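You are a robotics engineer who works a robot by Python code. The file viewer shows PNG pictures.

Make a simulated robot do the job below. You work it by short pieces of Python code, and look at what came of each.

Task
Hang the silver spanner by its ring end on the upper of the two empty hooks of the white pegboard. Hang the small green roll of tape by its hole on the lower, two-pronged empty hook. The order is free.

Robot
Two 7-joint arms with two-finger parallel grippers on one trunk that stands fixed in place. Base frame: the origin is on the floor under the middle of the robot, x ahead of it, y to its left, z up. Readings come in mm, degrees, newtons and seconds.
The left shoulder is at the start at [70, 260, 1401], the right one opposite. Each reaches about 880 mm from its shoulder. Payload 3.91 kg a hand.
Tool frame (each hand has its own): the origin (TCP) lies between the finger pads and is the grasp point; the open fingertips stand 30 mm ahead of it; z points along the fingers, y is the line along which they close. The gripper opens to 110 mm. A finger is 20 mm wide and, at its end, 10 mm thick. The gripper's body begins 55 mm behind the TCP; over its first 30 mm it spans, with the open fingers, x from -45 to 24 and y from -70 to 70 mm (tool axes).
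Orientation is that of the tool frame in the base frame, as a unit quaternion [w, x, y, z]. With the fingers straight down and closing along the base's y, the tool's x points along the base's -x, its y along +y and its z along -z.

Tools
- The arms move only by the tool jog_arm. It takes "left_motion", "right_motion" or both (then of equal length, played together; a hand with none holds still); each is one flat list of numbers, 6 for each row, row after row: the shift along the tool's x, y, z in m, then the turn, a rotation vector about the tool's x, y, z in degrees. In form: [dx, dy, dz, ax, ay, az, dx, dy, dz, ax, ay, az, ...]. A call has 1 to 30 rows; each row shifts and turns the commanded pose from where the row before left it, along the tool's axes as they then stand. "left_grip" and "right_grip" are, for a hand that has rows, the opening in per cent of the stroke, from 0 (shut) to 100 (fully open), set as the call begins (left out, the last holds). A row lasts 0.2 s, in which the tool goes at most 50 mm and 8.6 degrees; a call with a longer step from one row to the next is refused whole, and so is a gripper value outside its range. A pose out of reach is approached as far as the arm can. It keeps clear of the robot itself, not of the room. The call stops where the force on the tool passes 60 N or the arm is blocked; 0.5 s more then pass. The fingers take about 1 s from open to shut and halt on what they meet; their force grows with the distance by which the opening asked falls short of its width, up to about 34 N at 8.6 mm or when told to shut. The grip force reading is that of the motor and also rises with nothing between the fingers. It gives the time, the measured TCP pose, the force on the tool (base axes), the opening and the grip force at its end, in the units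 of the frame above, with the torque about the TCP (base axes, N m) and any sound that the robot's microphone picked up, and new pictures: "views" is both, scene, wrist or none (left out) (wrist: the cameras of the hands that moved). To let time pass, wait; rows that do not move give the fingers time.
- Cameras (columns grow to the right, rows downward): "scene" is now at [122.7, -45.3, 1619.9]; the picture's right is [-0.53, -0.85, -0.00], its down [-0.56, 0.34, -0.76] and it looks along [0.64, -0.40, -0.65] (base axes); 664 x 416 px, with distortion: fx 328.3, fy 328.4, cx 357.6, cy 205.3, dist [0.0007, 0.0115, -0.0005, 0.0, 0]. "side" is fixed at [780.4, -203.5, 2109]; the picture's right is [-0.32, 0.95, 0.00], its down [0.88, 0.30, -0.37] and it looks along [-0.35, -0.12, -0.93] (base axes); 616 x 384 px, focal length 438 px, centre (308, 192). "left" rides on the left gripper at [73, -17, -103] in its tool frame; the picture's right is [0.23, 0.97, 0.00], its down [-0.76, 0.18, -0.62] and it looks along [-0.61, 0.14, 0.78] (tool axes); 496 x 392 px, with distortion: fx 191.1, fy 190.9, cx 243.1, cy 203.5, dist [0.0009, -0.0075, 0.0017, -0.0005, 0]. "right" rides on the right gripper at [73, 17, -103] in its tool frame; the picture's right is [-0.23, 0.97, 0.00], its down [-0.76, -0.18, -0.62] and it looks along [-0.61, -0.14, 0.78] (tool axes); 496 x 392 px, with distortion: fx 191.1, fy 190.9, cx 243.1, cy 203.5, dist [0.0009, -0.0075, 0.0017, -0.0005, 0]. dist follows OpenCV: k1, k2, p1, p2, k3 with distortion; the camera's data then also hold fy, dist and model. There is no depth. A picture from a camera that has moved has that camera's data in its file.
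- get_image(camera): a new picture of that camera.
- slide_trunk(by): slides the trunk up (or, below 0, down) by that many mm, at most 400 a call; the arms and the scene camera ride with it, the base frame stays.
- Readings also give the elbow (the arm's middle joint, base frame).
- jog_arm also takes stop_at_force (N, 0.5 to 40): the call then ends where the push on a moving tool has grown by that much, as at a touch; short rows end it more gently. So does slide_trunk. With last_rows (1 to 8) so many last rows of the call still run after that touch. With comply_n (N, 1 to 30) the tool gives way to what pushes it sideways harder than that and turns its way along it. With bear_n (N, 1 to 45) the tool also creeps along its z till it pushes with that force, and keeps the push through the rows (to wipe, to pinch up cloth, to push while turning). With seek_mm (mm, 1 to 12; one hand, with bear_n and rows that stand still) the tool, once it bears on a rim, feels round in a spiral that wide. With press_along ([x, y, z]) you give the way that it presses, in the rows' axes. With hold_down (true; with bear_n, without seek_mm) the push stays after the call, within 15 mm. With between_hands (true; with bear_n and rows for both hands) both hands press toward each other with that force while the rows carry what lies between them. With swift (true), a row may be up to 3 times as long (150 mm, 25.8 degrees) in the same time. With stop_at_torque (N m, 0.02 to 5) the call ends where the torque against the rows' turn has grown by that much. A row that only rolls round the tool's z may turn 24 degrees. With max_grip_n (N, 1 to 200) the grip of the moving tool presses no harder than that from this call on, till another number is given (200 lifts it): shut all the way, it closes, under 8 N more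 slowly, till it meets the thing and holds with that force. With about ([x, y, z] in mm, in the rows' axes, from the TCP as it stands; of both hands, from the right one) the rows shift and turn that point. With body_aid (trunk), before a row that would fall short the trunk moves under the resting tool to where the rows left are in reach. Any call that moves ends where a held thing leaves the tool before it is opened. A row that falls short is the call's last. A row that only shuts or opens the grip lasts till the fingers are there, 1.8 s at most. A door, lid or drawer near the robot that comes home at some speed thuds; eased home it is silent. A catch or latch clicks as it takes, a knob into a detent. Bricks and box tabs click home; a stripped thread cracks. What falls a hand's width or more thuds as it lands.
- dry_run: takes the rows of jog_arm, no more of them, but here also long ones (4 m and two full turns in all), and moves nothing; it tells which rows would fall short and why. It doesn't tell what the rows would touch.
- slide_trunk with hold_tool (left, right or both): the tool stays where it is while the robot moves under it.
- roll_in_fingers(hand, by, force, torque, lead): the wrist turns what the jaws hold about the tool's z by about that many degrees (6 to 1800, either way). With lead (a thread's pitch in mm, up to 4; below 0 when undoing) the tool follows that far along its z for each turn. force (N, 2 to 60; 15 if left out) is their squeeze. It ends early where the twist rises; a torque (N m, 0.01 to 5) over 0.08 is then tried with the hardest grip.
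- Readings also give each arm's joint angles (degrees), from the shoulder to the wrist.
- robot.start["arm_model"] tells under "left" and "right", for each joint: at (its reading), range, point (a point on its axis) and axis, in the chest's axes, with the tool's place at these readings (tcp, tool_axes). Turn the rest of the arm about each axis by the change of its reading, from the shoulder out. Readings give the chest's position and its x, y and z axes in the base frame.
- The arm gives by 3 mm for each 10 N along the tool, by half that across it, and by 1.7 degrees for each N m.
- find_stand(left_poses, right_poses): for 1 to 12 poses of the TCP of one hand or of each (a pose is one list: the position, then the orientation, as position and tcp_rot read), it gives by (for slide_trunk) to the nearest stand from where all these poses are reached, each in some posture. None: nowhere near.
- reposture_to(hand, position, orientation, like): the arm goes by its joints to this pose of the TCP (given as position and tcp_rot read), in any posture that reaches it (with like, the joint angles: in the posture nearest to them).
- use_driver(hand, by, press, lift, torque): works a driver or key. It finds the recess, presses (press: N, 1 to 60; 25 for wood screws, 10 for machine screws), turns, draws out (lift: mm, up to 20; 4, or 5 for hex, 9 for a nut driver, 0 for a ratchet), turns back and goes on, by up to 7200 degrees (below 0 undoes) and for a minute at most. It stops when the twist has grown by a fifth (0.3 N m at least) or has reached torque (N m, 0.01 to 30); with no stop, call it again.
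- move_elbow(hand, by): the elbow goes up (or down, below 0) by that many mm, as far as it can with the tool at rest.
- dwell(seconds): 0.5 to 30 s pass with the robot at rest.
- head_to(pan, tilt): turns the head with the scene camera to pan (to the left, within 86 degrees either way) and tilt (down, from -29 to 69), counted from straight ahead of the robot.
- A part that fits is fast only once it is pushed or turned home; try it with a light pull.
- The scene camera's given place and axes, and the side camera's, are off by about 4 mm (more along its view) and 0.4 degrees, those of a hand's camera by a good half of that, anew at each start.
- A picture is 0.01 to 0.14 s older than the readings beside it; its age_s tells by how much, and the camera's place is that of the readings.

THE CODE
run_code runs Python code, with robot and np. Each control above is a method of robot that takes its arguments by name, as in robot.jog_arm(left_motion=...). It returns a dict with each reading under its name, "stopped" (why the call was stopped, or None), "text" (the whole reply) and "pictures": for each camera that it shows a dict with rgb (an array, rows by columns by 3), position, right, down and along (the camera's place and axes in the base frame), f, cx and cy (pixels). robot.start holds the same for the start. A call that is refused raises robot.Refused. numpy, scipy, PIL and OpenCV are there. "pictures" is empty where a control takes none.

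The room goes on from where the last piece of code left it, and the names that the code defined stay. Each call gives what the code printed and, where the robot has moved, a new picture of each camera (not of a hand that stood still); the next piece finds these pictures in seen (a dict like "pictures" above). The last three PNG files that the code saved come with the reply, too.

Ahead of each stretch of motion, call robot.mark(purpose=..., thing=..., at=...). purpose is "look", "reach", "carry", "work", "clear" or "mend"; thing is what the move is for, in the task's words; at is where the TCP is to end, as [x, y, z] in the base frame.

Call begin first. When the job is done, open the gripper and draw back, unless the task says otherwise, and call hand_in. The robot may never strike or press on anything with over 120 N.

Request:
begin()

```text
The code runs in /workdir/runs/start0.
time: 0.0
left_position: [314.4, -33.9, 1570.2]
left_tcp_rot: [-0.001, 0.0, 1.0, 0.001]
left_contact_force: [-0.3, -0.2, 0.1]
left_torque: [0.01, -0.07, 0.01]
left_gripper_width: 110.0
left_grip_force: 0.0
left_joint angles: [169.6, -4.5, -112.6, 88.0, -52.6, 80.0, -164.9]
left_elbow: [147.7, 207.0, 1765.2]
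right_position: [269.6, -369.6, 1489.8]
right_tcp_rot: [0.001, 0.001, 1.0, 0.0]
right_contact_force: [-0.3, -0.5, 0.1]
right_torque: [0.0, -0.02, -0.02]
right_gripper_width: 109.8
right_grip_force: 0.1
right_joint angles: [13.7, 144.5, 25.3, 128.0, -72.3, 64.5, 145.6]
right_elbow: [21.2, -467.6, 1713.6]
trunk travel left (down, up): [-911.0, 29.0]
chest position: [0.2, -0.2, 1402.0]
chest axes: [[1.0, 0.0004, -0.0001], [-0.0004, 1.0, 0.0002], [0.0001, -0.0002, 1.0]]
head pan, tilt: [-31.8, 40.8]
at 0 s; pictures: scene, right, left, side
```

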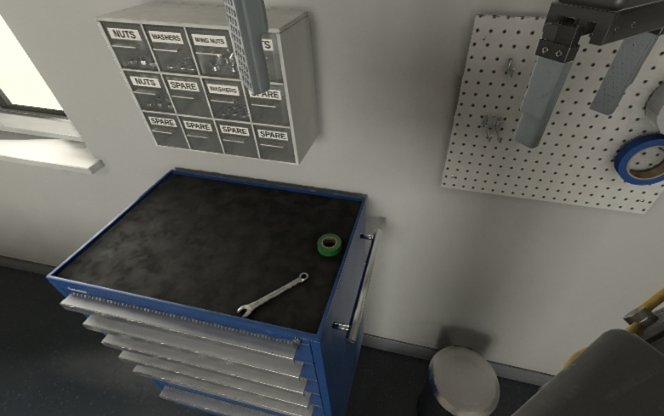

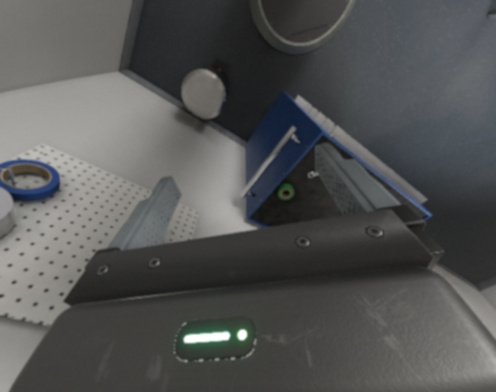

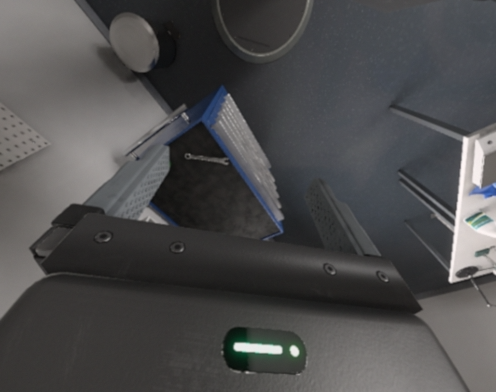

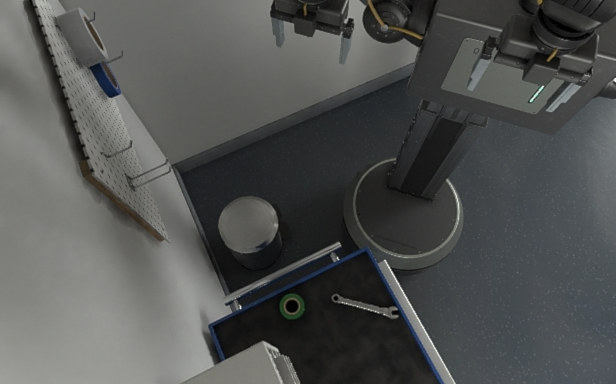

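```python
import numpy as np, cv2, os
from PIL import Image
S=robot.start
print(S.keys())
for k,v in S['pictures'].items():
    print(k,{a:(b if a!='rgb' else b.shape) for a,b in v.items()})
print(S['arm_model'])
def crop(p,box,name,sc=6):
    im=Image.fromarray(p['rgb']).crop(box)
    im=im.resize((im.width*sc,im.height*sc),Image.BICUBIC)
    im.save(name)
P0=S['pictures']
crop(P0['scene'],(430,0,664,230),'a.png',4)
crop(P0['side'],(20,0,220,250),'b.png',4)
crop(P0['side'],(260,250,440,350),'c.png',6)
print(os.getcwd())
```

```text
dict_keys(['stopped', 'text', 'time', 'left_position', 'left_tcp_rot', 'left_contact_force', 'left_torque', 'left_gripper_width', 'left_grip_force', 'left_joint angles', 'left_elbow', 'right_position', 'right_tcp_rot', 'right_contact_force', 'right_torque', 'right_gripper_width', 'right_grip_force', 'right_joint angles', 'right_elbow', 'trunk travel left (down, up)', 'chest position', 'chest axes', 'head pan, tilt', 'pictures', 'arm_model'])
scene {'position': array([ 122.7,  -45.3, 1619.9]), 'right': array([-5.270e-01, -8.499e-01, -1.000e-04]), 'down': array([-0.5551,  0.3443, -0.7572]), 'along': array([ 0.6436, -0.399 , -0.6532]), 'f': 328.3, 'cx': 357.6, 'cy': 205.3, 'fy': 328.4, 'dist': array([ 0.0007,  0.0115, -0.0005,  0.    ,  0.    ]), 'model': 'radial', 'age_s': 0.03, 'rgb': (416, 664, 3)}
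right {'position': array([ 195.3, -352.6, 1590.8]), 'right': array([2.262e-01, 9.741e-01, 6.000e-04]), 'down': array([ 0.7611, -0.1771,  0.624 ]), 'along': array([ 0.6079, -0.1407, -0.7815]), 'f': 191.1, 'cx': 243.1, 'cy': 203.5, 'fy': 190.9, 'dist': array([ 0.0009, -0.0075,  0.0017, -0.0005,  0.    ]), 'model': 'radial', 'age_s': 0.029, 'rgb': (392, 496, 3)}
left {'position': array([ 241.6,  -49.2, 1673.2]), 'right': array([-2.273e-01,  9.739e-01,  9.000e-04]), 'down': array([0.7617, 0.1772, 0.6232]), 'along': array([ 0.6067,  0.1424, -0.7821]), 'f': 191.1, 'cx': 243.1, 'cy': 203.5, 'fy': 190.9, 'dist': array([ 0.0009, -0.0075,  0.0017, -0.0005,  0.    ]), 'model': 'radial', 'age_s': 0.043, 'rgb': (392, 496, 3)}
side {'position': array([ 780.4, -203.5, 2109. ]), 'right': array([-0.3192,  0.9477,  0.    ]), 'down': array([ 0.8798,  0.2964, -0.3718]), 'along': array([-0.3523, -0.1187, -0.9283]), 'f': 437.6, 'cx': 308.0, 'cy': 192.0, 'age_s': 0.11, 'rgb': (384, 616, 3)}
{'left': {'at': [169.6, -4.45, -112.62, 88.03, -52.58, 80.03, -164.9], 'range': [[-66.0, 170.0], [-23.0, 147.0], [-147.0, 147.0], [2.0, 144.0], [-84.0, 84.0], [-115.0, 115.0], [-172.0, 172.0]], 'point': [[69.9, 188.1, 0.0], [69.9, 260.4, 0.0], [90.3, 251.6, 111.3], [149.3, 202.6, 366.8], [240.7, -12.9, 372.7], [314.4, -32.8, 359.3], [314.4, -32.7, 304.3]], 'axis': [[0.0, -1.0, 0.0002], [-0.9836, 0.0, 0.1805], [-0.18, 0.0774, -0.9806], [0.9133, 0.3834, -0.1373], [-0.1673, 0.0457, -0.9848], [0.2601, 0.9656, 0.0006], [0.0001, -0.0007, 1.0]], 'slides': [False, False, False, False, False, False, False], 'tcp': [314.4, -32.6, 169.3], 'tool_axes': [[-1.0, -0.0004, 0.0001], [-0.0004, 1.0, 0.0007], [-0.0001, 0.0007, -1.0]]}, 'right': {'at': [13.67, 144.52, 25.28, 128.01, -72.35, 64.55, 145.57], 'range': [[-66.0, 170.0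], [-23.0, 147.0], [-147.0, 147.0], [2.0, 144.0], [-84.0, 84.0], [-115.0, 115.0], [-172.0, 172.0]], 'point': [[69.9, -187.5, 0.1], [69.9, -259.9, 0.1], [48.1, -325.8, 90.0], [22.5, -468.7, 313.7], [210.9, -329.7, 311.7], [268.7, -369.2, 278.5], [268.8, -369.2, 223.5]], 'axis': [[0.0, -1.0, 0.0002], [-0.9717, 0.0, -0.2364], [-0.1925, -0.5802, 0.7914], [-0.5389, 0.7365, 0.4089], [0.3533, -0.243, 0.9034], [0.5652, 0.8249, 0.0009], [0.0014, 0.0001, -1.0]], 'slides': [False, False, False, False, False, False, False], 'tcp': [269.0, -369.2, 88.5], 'tool_axes': [[-1.0, -0.0001, -0.0014], [-0.0001, 1.0, 0.0001], [0.0014, 0.0001, -1.0]]}}
/workdir/runs/start0
at 0 s; pictures: a.png, b.png, c.png
```

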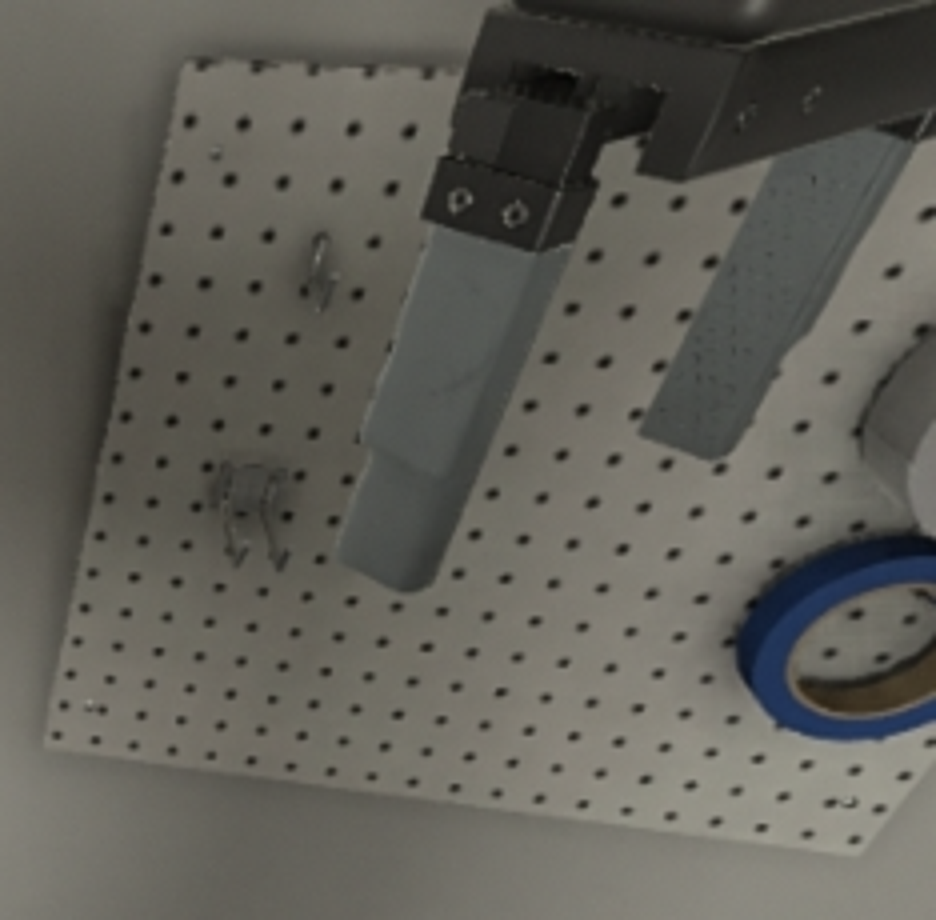

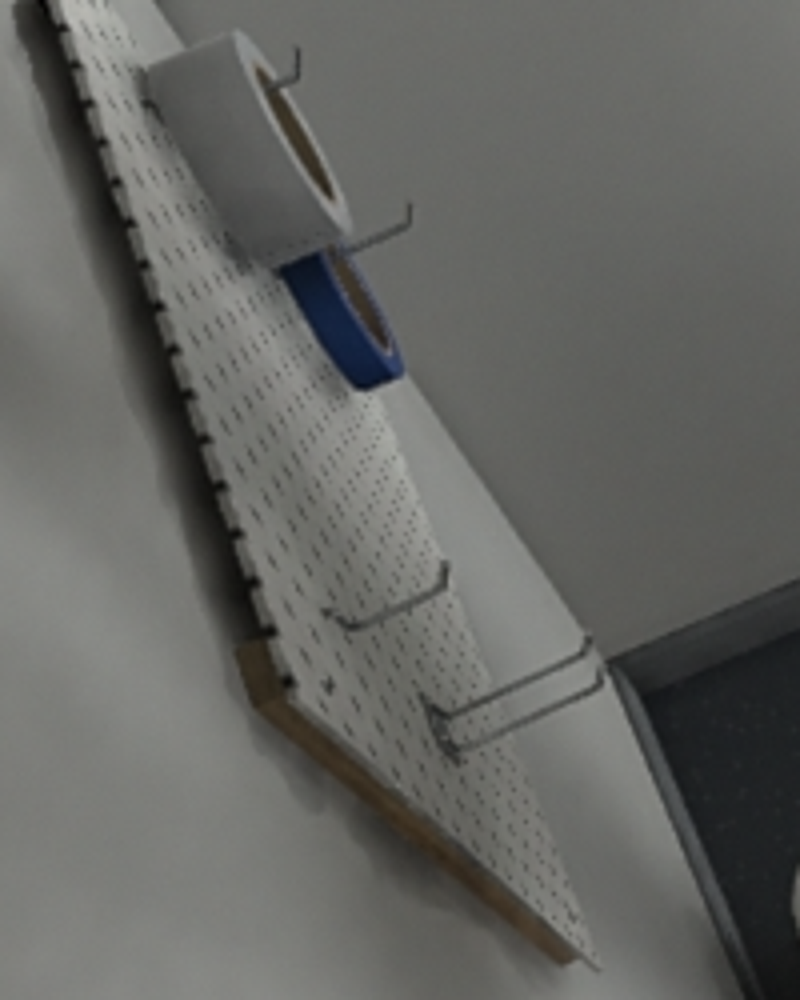

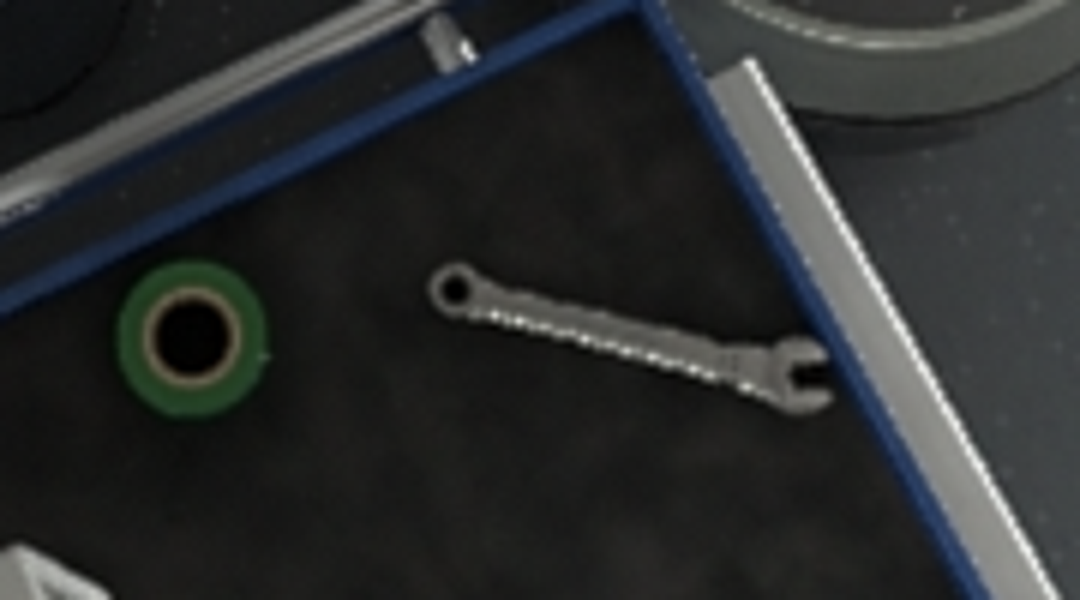

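```python
from scipy.spatial.transform import Rotation as Rot
from scipy.optimize import least_squares
np.set_printoptions(precision=3,suppress=True,linewidth=150)
def Kof(p): return np.array([[p['f'],0,p['cx']],[0,p.get('fy',p['f']),p['cy']],[0,0,1.]])
def Rof(p): return np.array([p['right'],p['down'],p['along']])
def ray(p,uv):
    d=p.get('dist',np.zeros(5))
    n=cv2.undistortPoints(np.array([[uv]],float),Kof(p),np.array(d,float))[0,0]
    v=Rof(p).T@np.array([n[0],n[1],1]); return np.array(p['position']),v/np.linalg.norm(v)
def proj(p,X):
    X=np.atleast_2d(np.array(X,float)); c=(X-p['position'])@Rof(p).T
    uv,_=cv2.projectPoints(c,np.zeros(3),np.zeros(3),Kof(p),np.array(p.get('dist',np.zeros(5)),float))
    return uv[:,0,:].squeeze()
def tri(*obs):
    A=np.zeros((3,3));b=np.zeros(3)
    for p,uv in obs:
        o,v=ray(p,uv);M=np.eye(3)-np.outer(v,v);A+=M;b+=M@o
    X=np.linalg.solve(A,b)
    return X,[ (proj(p,X)-uv).round(1).tolist() for p,uv in obs]
def onplane(p,uv,n,d):
    o,v=ray(p,uv);n=np.array(n,float);return o+v*(d-n@o)/(n@v)
def onz(p,uv,z): return onplane(p,uv,[0,0,1],z)
def avg(cam,n=8):
    ps=[robot.get_image(camera=cam)['pictures'][cam] for i in range(n)]
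    p=dict(ps[-1]); p['f32']=np.mean([q['rgb'].astype(np.float32) for q in ps],0); p['rgb']=p['f32'].round().astype(np.uint8); return p
def crop(p,box,name,sc=6,gain=1,pts=None,grid=10,gamma=1):
    x0,y0,x1,y1=box
    a=p.get('f32',p['rgb'].astype(np.float32))[y0:y1,x0:x1]
    a=cv2.resize(a,None,fx=sc,fy=sc,interpolation=cv2.INTER_CUBIC)
    a=np.ascontiguousarray((255*np.clip(a*gain/255,0,1)**gamma).astype(np.uint8))
    if grid:
        for x in range(-(-x0//grid)*grid,x1,grid):
            X=int((x-x0+.5)*sc); cv2.line(a,(X,0),(X,8),(255,255,0),1); cv2.putText(a,str(x),(X-12,20),0,.4,(255,255,0),1)
        for y in range(-(-y0//grid)*grid,y1,grid):
            Y=int((y-y0+.5)*sc); cv2.line(a,(0,Y),(8,Y),(255,255,0),1); cv2.putText(a,str(y),(10,Y+4),0,.4,(255,255,0),1)
    if pts is not None:
        for u,v in np.atleast_2d(pts):
            cv2.circle(a,(int((u-x0+.5)*sc),int((v-y0+.5)*sc)),2,(255,0,0),-1)
    Image.fromarray(a).save(name)
sc0=avg('scene');sd0=avg('side');l0=avg('left');r0=avg('right')
crop(sc0,(470,45,540,150),'a.png',10,1.6)
crop(sd0,(90,130,180,200),'b.png',12,1.6)
crop(sc0,(225,222,355,332),'c.png',8,1.6)
print(robot.get_image(camera='side')['text'])
```

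```text
taken
at 0 s; pictures: a.png, b.png, c.png
```

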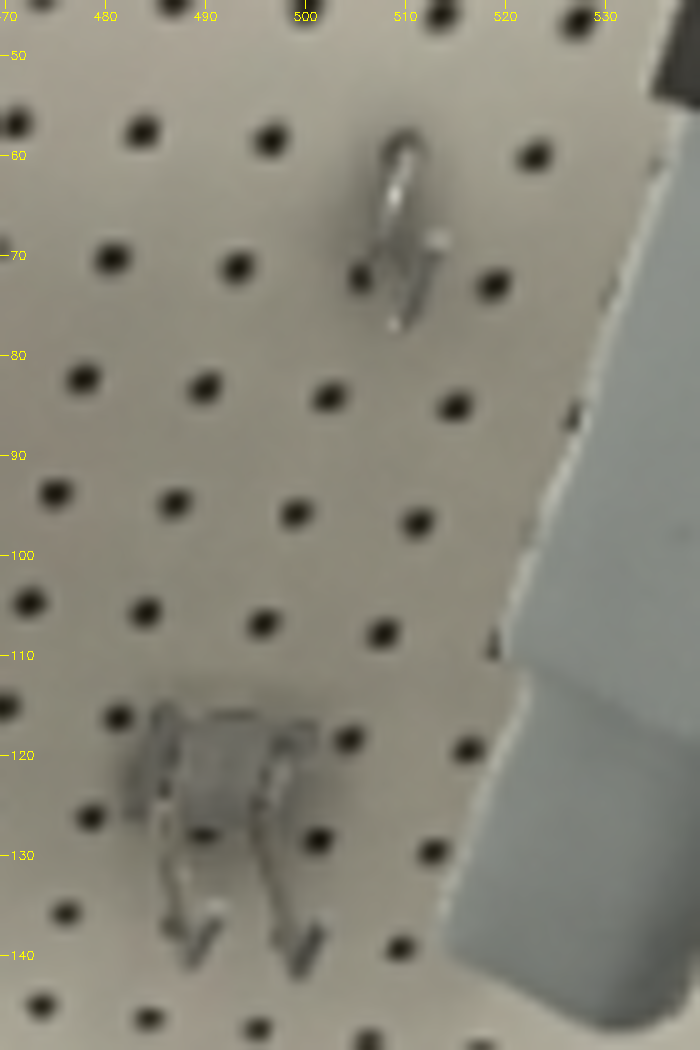

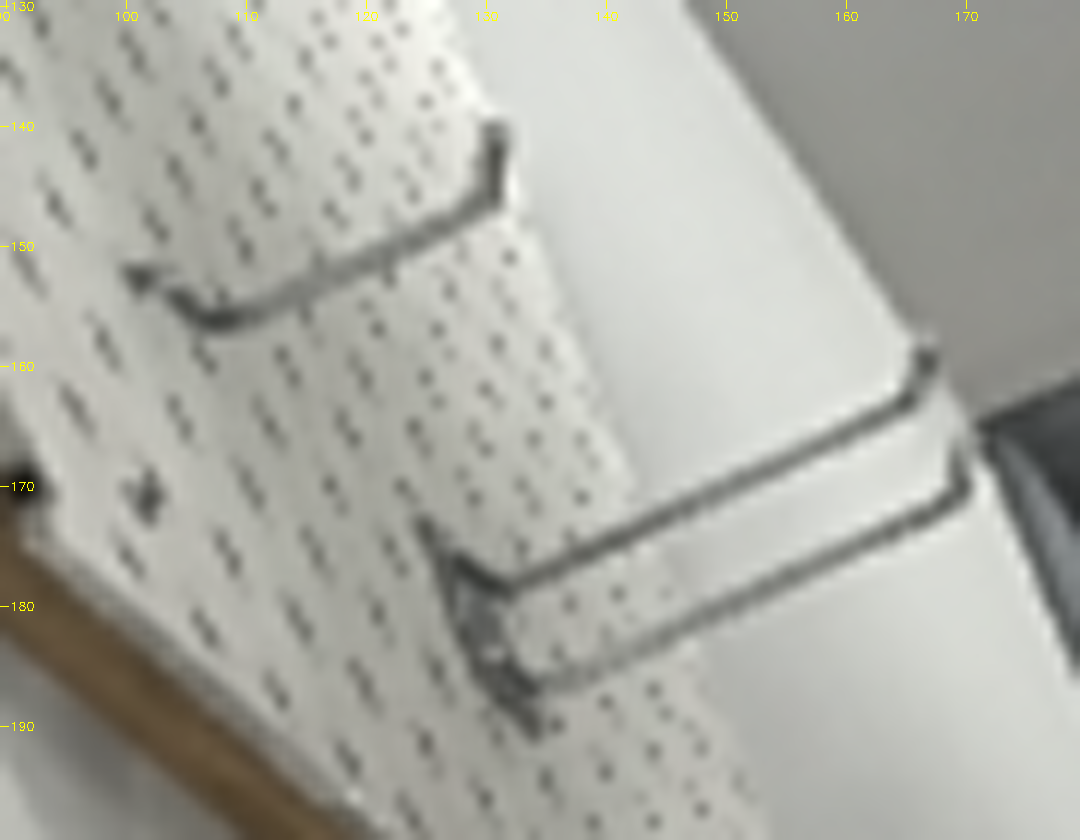

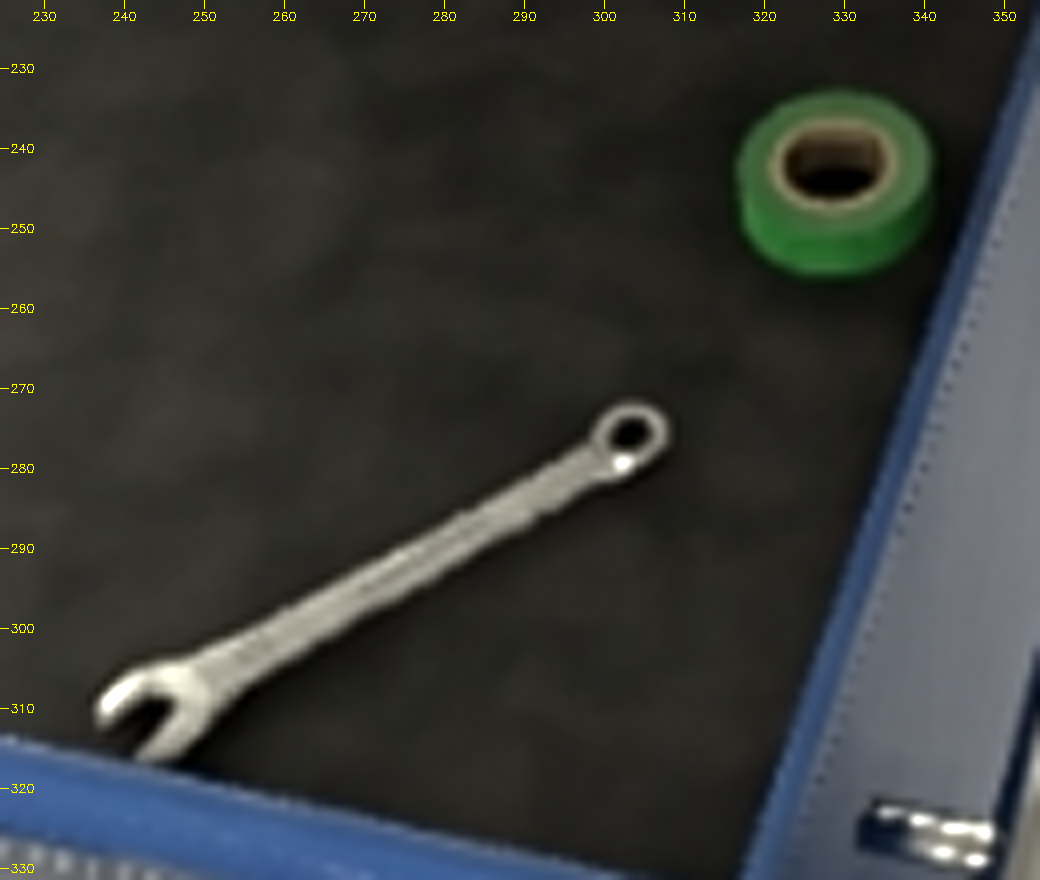

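```python
def cs(x,y): return (260+x/6-.5,250+y/6-.5)
pts={'tape top':((328.8,241.9),cs(192,338)),'ring':((303.3,275.5),cs(456,289)),'jaw':((244.5,309.0),cs(790,372)),
'h1 tip':((513.2,68.5),(130.7,139.7)),'h1 bend':((509.6,76.7),(130.3,146.2)),'h1 top':((509.8,59.2),(101,152.5)),'h1 root':((508,67.5),(107.5,156.3)),
'h2a tip':((491.2,135.2),(169.5,166.2)),'h2a bend':((488.3,140.5),(169.3,170.8)),'h2b tip':((501.7,136.2),(166.7,158.2)),'h2b bend':((499,141.6),(165.5,162.7)),
'h2a root':((486,126),(135,187)),'h2b root':((496,127),(131.5,178.8)),
'board TL':((430+182/4-.5,62/4-.5),(92.5,174.5)),'board BL':((430+46/4-.5,747/4-.5),(20+602/4-.5,968/4-.5))}
T={}
for k,(a,b) in pts.items():
    T[k],e=tri((sc0,a),(sd0,b));print(k,T[k],e)
# holes
g=sc0['f32'].mean(2)
bg=cv2.medianBlur(g.astype(np.uint8),9).astype(float)
d=(bg-g)/bg
n,lab,st,cen=cv2.connectedComponentsWithStats((d>0.25).astype(np.uint8))
H=[]
for i in range(1,n):
    x,y=cen[i]
    if x>440 and y<215 and 2<=st[i,4]<=20 and st[i,2]<=6 and st[i,3]<=6:
        xi,yi=int(round(x)),int(round(y))
        if xi>659 or yi<4: continue
        w=np.clip(d[yi-3:yi+4,xi-3:xi+4]-.05,0,None);yy,xx=np.mgrid[yi-3:yi+4,xi-3:xi+4]
        H.append([(w*xx).sum()/w.sum(),(w*yy).sum()/w.sum()])
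H=np.array(H);print(len(H))
crop(sc0,(430,0,664,230),'a.png',4,1.4,pts=H,grid=20)
```

```text
tape top [ 658.609 -288.6    990.619] [[-0.3, 0.1], [-0.3, -0.2]]
ring [ 603.038 -190.01   980.341] [[-0.1, 0.0], [-0.1, -0.0]]
jaw [590.73  -45.264 976.695] [[0.8, -0.2], [0.6, 0.3]]
h1 tip [ 516.53  -634.993 1405.544] [[-1.9, 1.0], [-0.9, -1.8]]
h1 bend [ 522.417 -640.361 1387.477] [[-1.8, 0.9], [-0.9, -1.7]]
h1 top [ 556.691 -674.142 1405.546] [[-2.0, 1.1], [-1.1, -2.0]]
h1 root [ 554.053 -670.536 1390.045] [[-2.7, 1.3], [-1.4, -2.6]]
h2a tip [ 500.873 -605.262 1280.231] [[-1.6, 0.6], [-0.8, -1.4]]
h2a bend [ 505.78  -608.341 1264.566] [[-1.4, 0.5], [-0.8, -1.3]]
h2b tip [ 485.743 -618.842 1280.841] [[-1.8, 0.7], [-0.9, -1.5]]
h2b bend [ 490.874 -624.412 1264.245] [[-1.5, 0.6], [-0.8, -1.3]]
h2a root [ 560.698 -663.883 1259.034] [[-1.6, 0.6], [-1.0, -1.5]]
h2b root [ 545.704 -680.118 1258.468] [[-1.8, 0.7], [-1.0, -1.7]]
board TL [ 619.615 -617.744 1480.306] [[-1.7, 1.0], [-1.1, -1.9]]
board BL [ 615.432 -618.76  1066.312] [[-1.0, 0.3], [-0.7, -0.9]]
249
at 0 s; pictures: a.png
```

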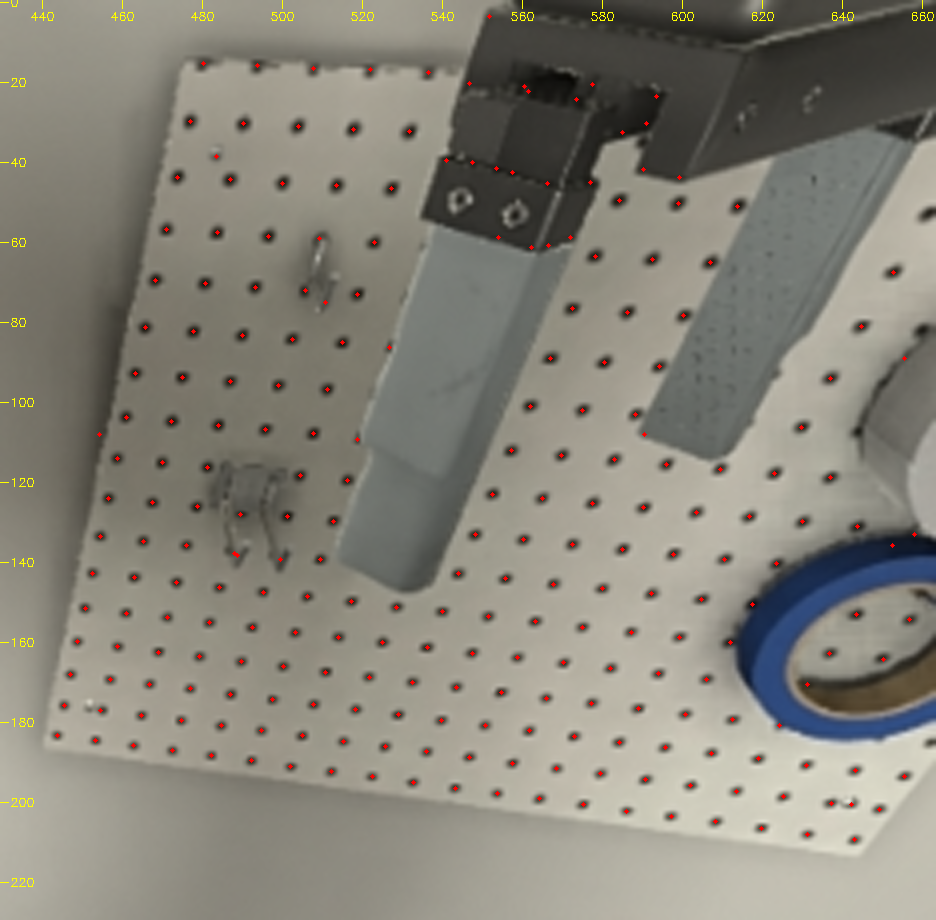

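```python
def near(H,uv): return H[np.argmin(np.linalg.norm(H-uv,axis=1))]
seed={(0,1):(477,30),(4,1):(532,32),(0,16):(443.5,183.3),(19,16):(643,209.5),(4,3):(523,60),(0,8):(459,114)}
Hm,_=cv2.findHomography(np.array(list(seed.keys()),float),np.array([near(H,np.array(v)) for v in seed.values()]))
ij=cv2.perspectiveTransform(H[None],np.linalg.inv(Hm))[0]
ok=(np.abs(ij-ij.round()).max(1)<.08)&(ij[:,1]>.5)
print(ok.sum())
IJ=ij[ok].round();UV=H[ok]
def bp(x,IJ,pitch=25.4):
    R=Rot.from_rotvec(x[3:6]).as_matrix()
    return x[:3]+(np.c_[0*IJ[:,0],-IJ[:,0]*pitch,-IJ[:,1]*pitch])@R.T
r=least_squares(lambda x:(proj(sc0,bp(x,IJ))-UV).ravel(),[612,-622,1480,0,0,-.8],loss='soft_l1',f_scale=.2)
print(r.x,np.std(r.fun),np.median(np.abs(r.fun)),Rot.from_rotvec(r.x[3:]).as_euler('ZYX',degrees=True))
xb=r.x
print(bp(xb,np.array([[3,3],[3,8]])))
for k,(a,b) in {'FR':((318.5,334.8),(368,249)),'BR':((368,196.5),(208.5,325))}.items(): print(k,tri((sc0,a),(sd0,b)))
z=990
for uv in [(47,276),(173,168.5),(368,196.5),(318.5,334.8)]: print(onz(sc0,uv,z))
print('tape', [onz(sd0,cs(*q),990) for q in [(115,338),(269,338),(192,260),(192,418),(155,338),(229,338)]])
print('sp', [onz(sd0,cs(*q),978) for q in [(428,283),(456,262),(451,317),(835,390),(610,308),(602,345)]])
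crop(sd0,(270,285,410,330),'a.png',9,1.5)
crop(sc0,(30,0,400,416),'b.png',3,1.5,grid=20)
crop(sd0,(150,230,470,384),'c.png',4,1.5,grid=20)
```

```text
208
[ 609.74  -624.861 1482.574   -0.004   -0.007   -0.784] 0.07514497789045835 0.03550616715052257 [-44.921  -0.444  -0.079]
[[ 556.276 -679.308 1406.482]
 [ 556.849 -680.128 1279.486]]
FR (array([ 452.983, -150.194,  977.224]), [[-2.2, 0.6], [-1.5, -1.0]])
BR (array([ 764.457, -472.602,  988.189]), [[-2.2, 0.5], [-2.0, -1.9]])
[910.13  318.402 990.   ]
[1232.24    -1.345  990.   ]
[ 761.424 -478.376  990.   ]
[ 445.272 -152.503  990.   ]
tape [array([ 669.004, -318.262,  990.   ]), array([ 648.565, -257.58 ,  990.   ]), array([ 628.616, -298.558,  990.   ]), array([ 689.059, -277.247,  990.   ]), array([ 663.695, -302.501,  990.   ]), array([ 653.874, -273.342,  990.   ])]
sp [array([ 604.148, -201.673,  978.   ]), array([ 591.989, -193.041,  978.   ]), array([ 614.492, -188.247,  978.   ]), array([591.808, -27.528, 978.   ]), array([ 589.526, -125.766,  978.   ]), array([ 605.24 , -124.741,  978.   ])]
at 0 s; pictures: a.png, b.png, c.png
```

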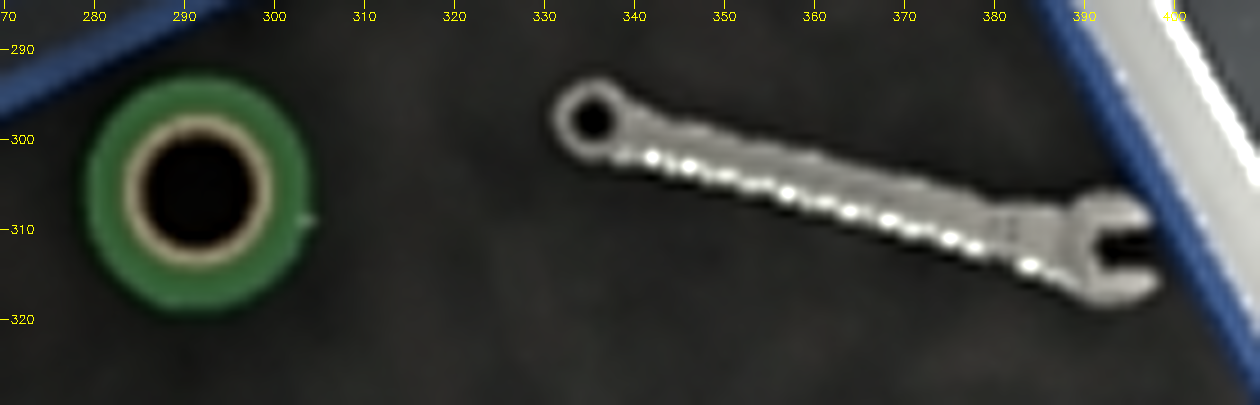

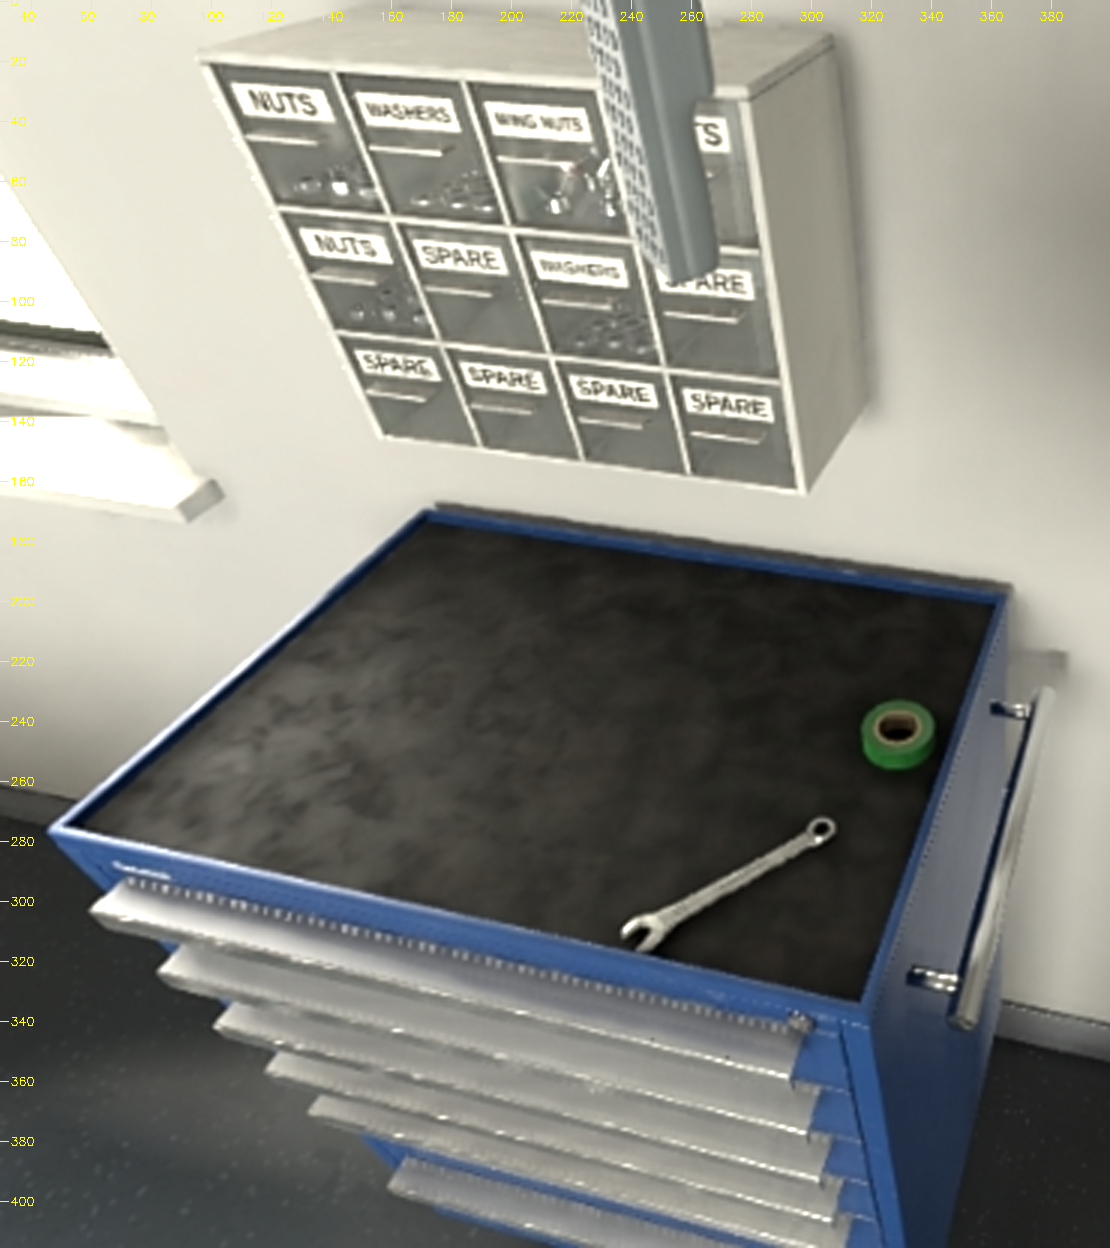

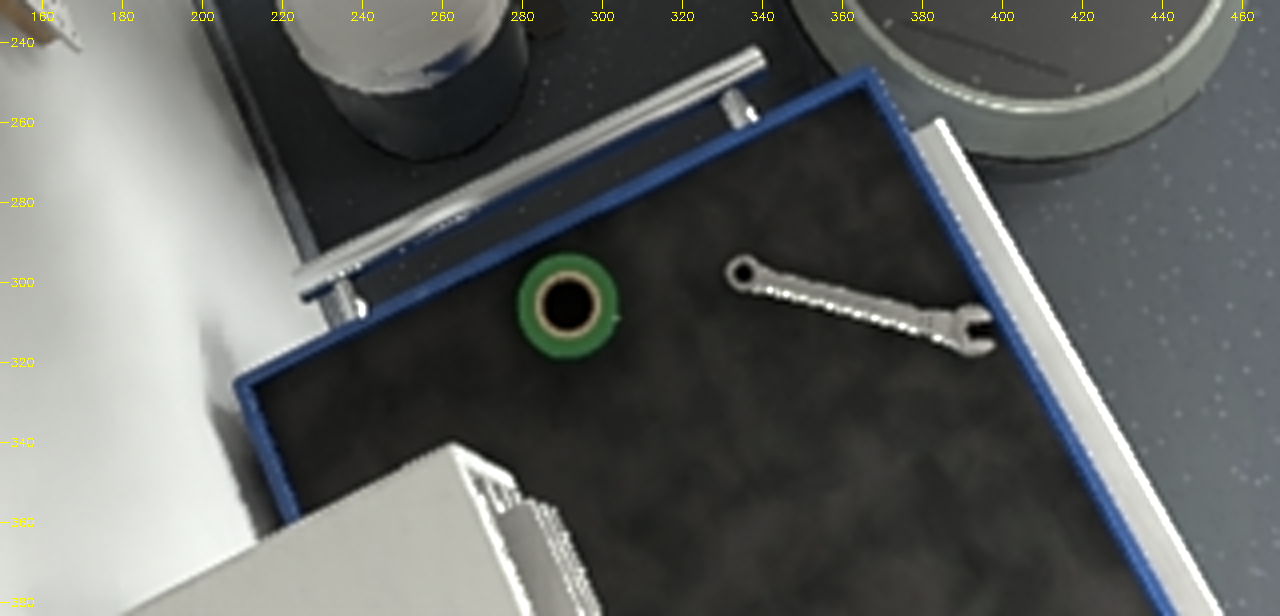

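```python
print('wall cab corner',tri((sc0,(279,32)),(sd0,(262,340.5))))
def pose(r,h='right'):
    q=r[h+'_tcp_rot'];return np.array(r[h+'_position'],float),Rot.from_quat([q[1],q[2],q[3],q[0]])
def quat(R): q=R.as_quat();return [float(q[3]),float(q[0]),float(q[1]),float(q[2])]
def mkR(x,z):
    z=np.array(z,float);z/=np.linalg.norm(z);x=np.array(x,float);x-=z*(x@z);x/=np.linalg.norm(x)
    return Rot.from_matrix(np.c_[x,np.cross(z,x),z])
AM=S['arm_model']['right']
def fk(q,chest=np.array([.2,-.2,1402])):
    R=np.eye(3);t=np.zeros(3);P=[]
    for i in range(7):
        p=np.array(AM['point'][i]);a=np.array(AM['axis'][i]);P.append(R@p+t+chest)
        Ri=Rot.from_rotvec(a/np.linalg.norm(a)*np.radians(q[i]-AM['at'][i])).as_matrix()
        t=t+R@(p-Ri@p);R=R@Ri
    return R@np.array(AM['tcp'])+t+chest,Rot.from_matrix(R@np.array(AM['tool_axes']).T),np.array(P)
lo,hi=np.array(AM['range']).T
def ik(p,R,q0,w=.02,chest=np.array([.2,-.2,1402])):
    def f(q):
        a,b,_=fk(q,chest);return np.r_[a-p,300*(b*R.inv()).as_rotvec(),w*(q-q0)]
    r=least_squares(f,np.clip(q0,lo+1,hi-1),bounds=(lo,hi));return r.x,np.linalg.norm(r.fun[:6])
def rows(poses,p,R):
    out=[]
    for p1,R1 in poses:
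        out+=list(R.inv().apply(np.array(p1)-p)/1000)+list(np.degrees((R.inv()*R1).as_rotvec()));p,R=np.array(p1),R1
    return [float(v) for v in out]
N=np.array([np.cos(np.radians(-44.9)),np.sin(np.radians(-44.9)),0]);U=np.array([0,0,1.]);Rt=np.cross(N,U)
def Rb(pitch):
    a=np.radians(pitch);return mkR(U*np.cos(a)+N*np.sin(a),N*np.cos(a)-U*np.sin(a))
p0,R0=pose(S)
sx=np.array([.085,-.996,0]);Rs=mkR(sx,[0,0,-1]);ps=np.array([597,-117,1003.])
ringt=np.array([72,0,27.])
L=[(ps+[0,0,100],Rs),(ps,Rs),(ps+[0,0,100],Rs),(T['h1 tip']-Rb(50).apply(ringt+[0,0,40]),Rb(50)),(T['h1 bend']+20*N-Rb(0).apply(ringt),Rb(0))]
for i in range(1,6):
    print(i,robot.dry_run(right_motion=rows(L[:i],p0,R0))['text'])
q=np.array(S['right_joint angles'])
for p,R in L:
    q,e=ik(p,R,q);print(q.round(),round(e,2),fk(q)[2][3].round())
rng=np.random.default_rng(0)
for p,R in [L[1],L[3],L[4]]:
    print(p)
    for k in range(14):
        q,e=ik(p,R,rng.uniform(lo,hi))
        if e<1: print('   ',q.round(),fk(q)[2][3].round())
```

```text
wall cab corner (array([ 768.195, -275.021, 1465.169]), [[0.2, -0.0], [0.2, 0.2]])
1 right hand would fall short: row 1 (row 1: joint 1, 2, 5 at its end (1 is at the shoulder); short by 225.0 mm and 38.0 degrees; another posture of the arm reaches the last pose; with body_aid the robot looks for a place from which the rows are in reach)
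2 right hand would fall short: row 1, 2 (row 1: joint 1, 2, 5 at its end (1 is at the shoulder); short by 225.0 mm and 38.0 degrees; another posture of the arm reaches the last pose; with body_aid the robot looks for a place from which the rows are in reach)
3 right hand would fall short: row 1, 2, 3 (row 1: joint 1, 2, 5 at its end (1 is at the shoulder); short by 225.0 mm and 38.0 degrees; another posture of the arm reaches the last pose; with body_aid the robot looks for a place from which the rows are in reach)
4 right hand would fall short: row 1, 2, 3, 4 (row 1: joint 1, 2, 5 at its end (1 is at the shoulder); short by 225.0 mm and 38.0 degrees; another posture of the arm reaches the last pose; with body_aid the robot looks for a place from which the rows are in reach)
5 right hand would fall short: row 1, 2, 3, 4 (row 1: joint 1, 2, 5 at its end (1 is at the shoulder); short by 225.0 mm and 38.0 degrees; another posture of the arm reaches the last pose; with body_aid the robot looks for a place from which the rows are in reach)
[-66. 147.  52. 109. -46.   8.  70.] 147.45 [ 380. -446. 1519.]
[-66. 147.  40. 111. -34.   4.  68.] 195.25 [ 380. -449. 1514.]
[-66. 147.  52. 109. -46.   8.  70.] 147.45 [ 380. -446. 1519.]
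[ -9. 122.  27. 119. -84.  -4.  -4.] 0.02 [ 130. -572. 1610.]
[-42. 126.   9. 118. -63. -83.  18.] 0.02 [ 245. -564. 1549.]
[ 597. -117. 1003.]
    [  35.  -11.   -5.   75.  -17. -111.  -69.] [ 307. -186. 1114.]
    [ 74.   8. -84.  56. -84. -15.  41.] [ 435. -282. 1299.]
    [  39.   -5.  -30.   71.   43. -113. -108.] [ 326. -214. 1126.]
    [ 74.   8. -85.  56. -83. -14.  42.] [ 436. -282. 1302.]
[ 446.955 -565.661 1410.588]
    [164.   4. 139. 121.   3.   4.   8.] [ 196. -309. 1757.]
[ 517.458 -635.42  1315.477]
    [-49. 126.  17. 116. -84. -83.  37.] [ 263. -560. 1532.]
    [ 44.  -6.  60. 120.  -6. -54. 145.] [ 345. -248. 1140.]
    [ 17.  26.  20. 119.  30. -56. 172.] [ 194. -434. 1088.]
at 0 s; pictures: scene, side
```

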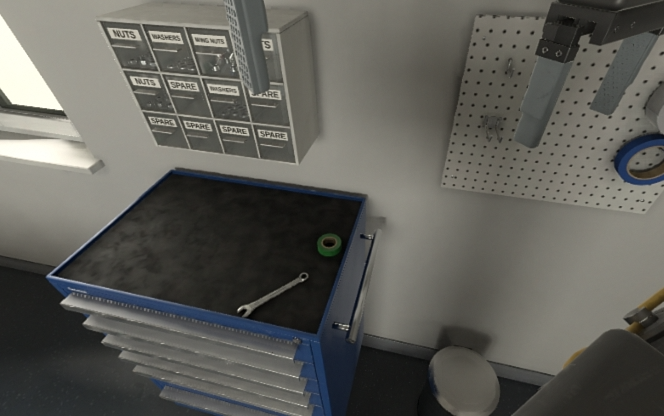

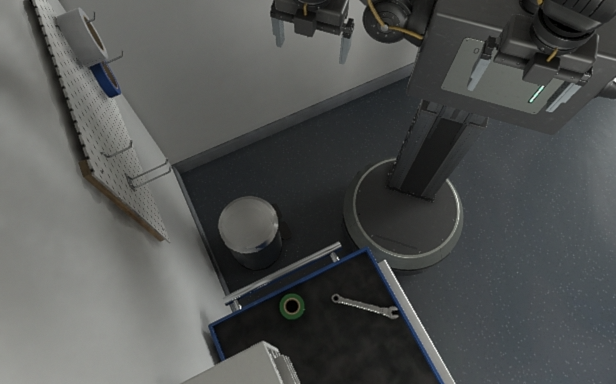

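```python
AX=np.array(AM['axis']);AX/=np.linalg.norm(AX,axis=1)[:,None];PT=np.array(AM['point']);AT=np.array(AM['at']);TA=np.array(AM['tool_axes']).T;TC=np.array(AM['tcp'])
KX=np.array([[[0,-a[2],a[1]],[a[2],0,-a[0]],[-a[1],a[0],0]] for a in AX])
def fkb(Q,cz=1402):
    n=len(Q);R=np.tile(np.eye(3),(n,1,1));t=np.tile([.2,-.2,cz],(n,1));P=[];A=[]
    for i in range(7):
        P.append(R@PT[i]+t);A.append(R@AX[i]);th=np.radians(Q[:,i]-AT[i])[:,None,None]
        Ri=np.eye(3)+np.sin(th)*KX[i]+(1-np.cos(th))*(KX[i]@KX[i])
        t=t+np.einsum('nij,nj->ni',R,PT[i]-Ri@PT[i]);R=R@Ri
    return R@TC+t,R@TA,np.stack(P,1),np.stack(A,1)
def ikb(p,R,Q,cz=1402,it=80):
    Q=Q.copy();Rm=R.as_matrix()
    for k in range(it):
        a,b,P,A=fkb(Q,cz)
        e=np.c_[p-a,300*Rot.from_matrix(Rm@b.transpose(0,2,1)).as_rotvec()]
        J=np.concatenate([np.cross(A,a[:,None]-P),300*A],2).transpose(0,2,1)
        dq=np.degrees((J.transpose(0,2,1)@np.linalg.solve(J@J.transpose(0,2,1)+400*np.eye(6),e[...,None]))[...,0])
        dq/=np.maximum(1,np.abs(dq).max(1)/20)[:,None]
        Q=np.clip(Q+dq,lo,hi)
    return Q,np.linalg.norm(e,axis=1)
def allik(p,R,cz=1402,n=600,sep=25):
    Q,e=ikb(p,R,rng.uniform(lo,hi,(n,7)),cz);Q=Q[e<1];m=np.minimum(Q-lo,hi-Q).min(1);Q=Q[np.argsort(-m)];out=[]
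    for q in Q:
        if all(np.abs(q-o).max()>sep for o in out): out.append(q)
    return sorted(out,key=lambda q:q[2])
def show(name,p,R,cz=1402):
    print(name,p.round(),cz)
    for q in allik(p,R,cz): print('    ',q.round(),fkb(q[None],cz)[2][0,3].round(),np.minimum(q-lo,hi-q).min().round())
F=Rot.from_euler('z',180,degrees=True)
for nm,f in [('camup',Rot.identity()),('camdown',F)]:
    for n2,(p,R) in zip(['grasp','tip50','level'],[L[1],L[3],L[4]]):
        show(nm+' '+n2,p,R*f)
print(fkb(AT[None])[2])
```

```text
camup grasp [ 597. -117. 1003.] 1402
     [  90.    5. -125.   67.  -57.   13.   62.] [ 449. -265. 1385.] 22.0
     [ 79.   8. -99.  60. -76.  -4.  47.] [ 442. -282. 1328.] 8.0
     [  41.   -4.  -35.   68.   53. -114. -116.] [ 334. -216. 1133.] 1.0
     [  37.   -6.  -24.   73.   27. -112.  -98.] [ 317. -209. 1118.] 3.0
     [  35.   -9.  -12.   75.   -2. -111.  -79.] [ 307. -195. 1112.] 4.0
     [  35.  -13.    0.   73.  -29. -112.  -60.] [ 309. -178. 1119.] 3.0
camup tip50 [ 447. -566. 1411.] 1402
     [ -3. 132.  11. 120. -69.  -2.  -3.] [ 115. -538. 1657.] 15.0
     [123. -11.  81. 119.  72.  -2.  18.] [ 383. -218. 1613.] 12.0
     [150.  -7. 117. 121.  30.   3.  12.] [ 272. -243. 1723.] 16.0
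     [164.   4. 138. 121.   4.   4.   8.] [ 199. -305. 1757.] 6.0
camup level [ 517. -635. 1315.] 1402
     [  81.   79. -114.  116.   83.  -71. -145.] [ 167. -626. 1374.] 1.0
     [  59.   79.  -88.  117.   79.  -69. -148.] [ 158. -626. 1351.] 5.0
     [  38.   77.  -62.  117.   76.  -68. -151.] [ 149. -623. 1325.] 8.0
     [  18.   71.  -34.  117.   69.  -65. -157.] [ 138. -613. 1278.] 15.0
     [-42. 130. -22. 118.  60. -83. -75.] [ 251. -555. 1557.] 17.0
     [-36. 130. -18. 119.  22. -83. -46.] [ 232. -556. 1577.] 17.0
     [-34. 129. -11. 120.  -6. -83. -25.] [ 226. -559. 1577.] 18.0
     [   9.   55.   -7.  118.   55.  -61. -168.] [ 136. -568. 1190.] 4.0
     [-36. 127.  -2. 119. -34. -83.  -5.] [ 229. -563. 1567.] 20.0
     [-42. 126.   9. 118. -63. -83.  18.] [ 245. -564. 1549.] 21.0
     [ 20.  20.  26. 119.  25. -55. 168.] [ 214. -402. 1081.] 4.0
     [ 37.  -1.  51. 120.   1. -54. 151.] [ 314. -277. 1111.] 21.0
     [ 58. -12.  77. 119. -19. -55. 136.] [ 392. -213. 1207.] 11.0
     [ 98.  -5. 128. 118. -54. -61. 109.] [ 448. -250. 1436.] 18.0
camdown grasp [ 597. -117. 1003.] 1402
     [  89.    5. -122.   66.  -59.   11. -120.] [ 449. -268. 1379.] 25.0
     [  77.    8.  -92.   58.  -80.   -9. -135.] [ 439. -282. 1316.] 4.0
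     [  41.   -4.  -36.   67.   57. -115.   62.] [ 337. -216. 1136.] 0.0
     [  37.   -6.  -24.   73.   28. -112.   82.] [ 317. -210. 1118.] 3.0
     [  35.   -9.  -12.   75.   -0. -111.  100.] [ 307. -196. 1112.] 4.0
     [  35.  -13.    0.   73.  -30. -112.  120.] [ 309. -178. 1119.] 3.0
     [  39.  -16.   13.   67.  -57. -115.  139.] [ 323. -163. 1136.] 0.0
camdown tip50 [ 447. -566. 1411.] 1402
     [ 123.  -11.   81.  119.   71.   -2. -162.] [ 382. -218. 1614.] 10.0
     [ 144.   -9.  110.  121.   40.    2. -166.] [ 299. -229. 1704.] 6.0
     [ 160.   -0.  132.  121.   12.    4. -170.] [ 221. -282. 1750.] 2.0
camdown level [ 517. -635. 1315.] 1402
     [ 67.  79. -97. 117.  81. -70.  33.] [ 161. -626. 1359.] 3.0
     [ 46.  78. -72. 117.  77. -69.  30.] [ 153. -625. 1336.] 7.0
     [ 20.  72. -37. 117.  70. -66.  24.] [ 140. -615. 1286.] 14.0
     [-43. 130. -22. 118.  61. -83. 104.] [ 252. -555. 1557.] 17.0
     [-34. 129. -14. 120.   5. -83. 146.] [ 227. -558. 1578.] 18.0
     [ 10.  58. -11. 118.  58. -62.  14.] [ 135. -578. 1204.] 26.0
     [-35. 128.  -6. 119. -23. -83. 167.] [ 227. -561. 1572.] 5.0
     [ -45.  126.   12.  117.  -71.  -83. -155.] [ 251. -563. 1542.] 13.0
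     [ 14.  32.  14. 119.  36. -57.  -3.] [ 175. -468. 1102.] 25.0
     [ 29.   7.  40. 119.  11. -54. -22.] [ 271. -324. 1087.] 25.0
     [ 48.  -8.  65. 119. -10. -54. -37.] [ 360. -235. 1158.] 15.0
     [ 77. -13. 101. 119. -35. -57. -56.] [ 435. -206. 1312.] 10.0
     [ 98.  -5. 127. 118. -54. -61. -70.] [ 448. -248. 1433.] 18.0
[[[  70.1 -187.7 1402.1]
  [  70.1 -260.1 1402.1]
  [  48.3 -326.  1492. ]
  [  22.7 -468.9 1715.7]
  [ 211.1 -329.9 1713.7]
  [ 268.9 -369.4 1680.5]
  [ 269.  -369.4 1625.5]]]
at 0 s; pictures: none, as the robot has not moved
```

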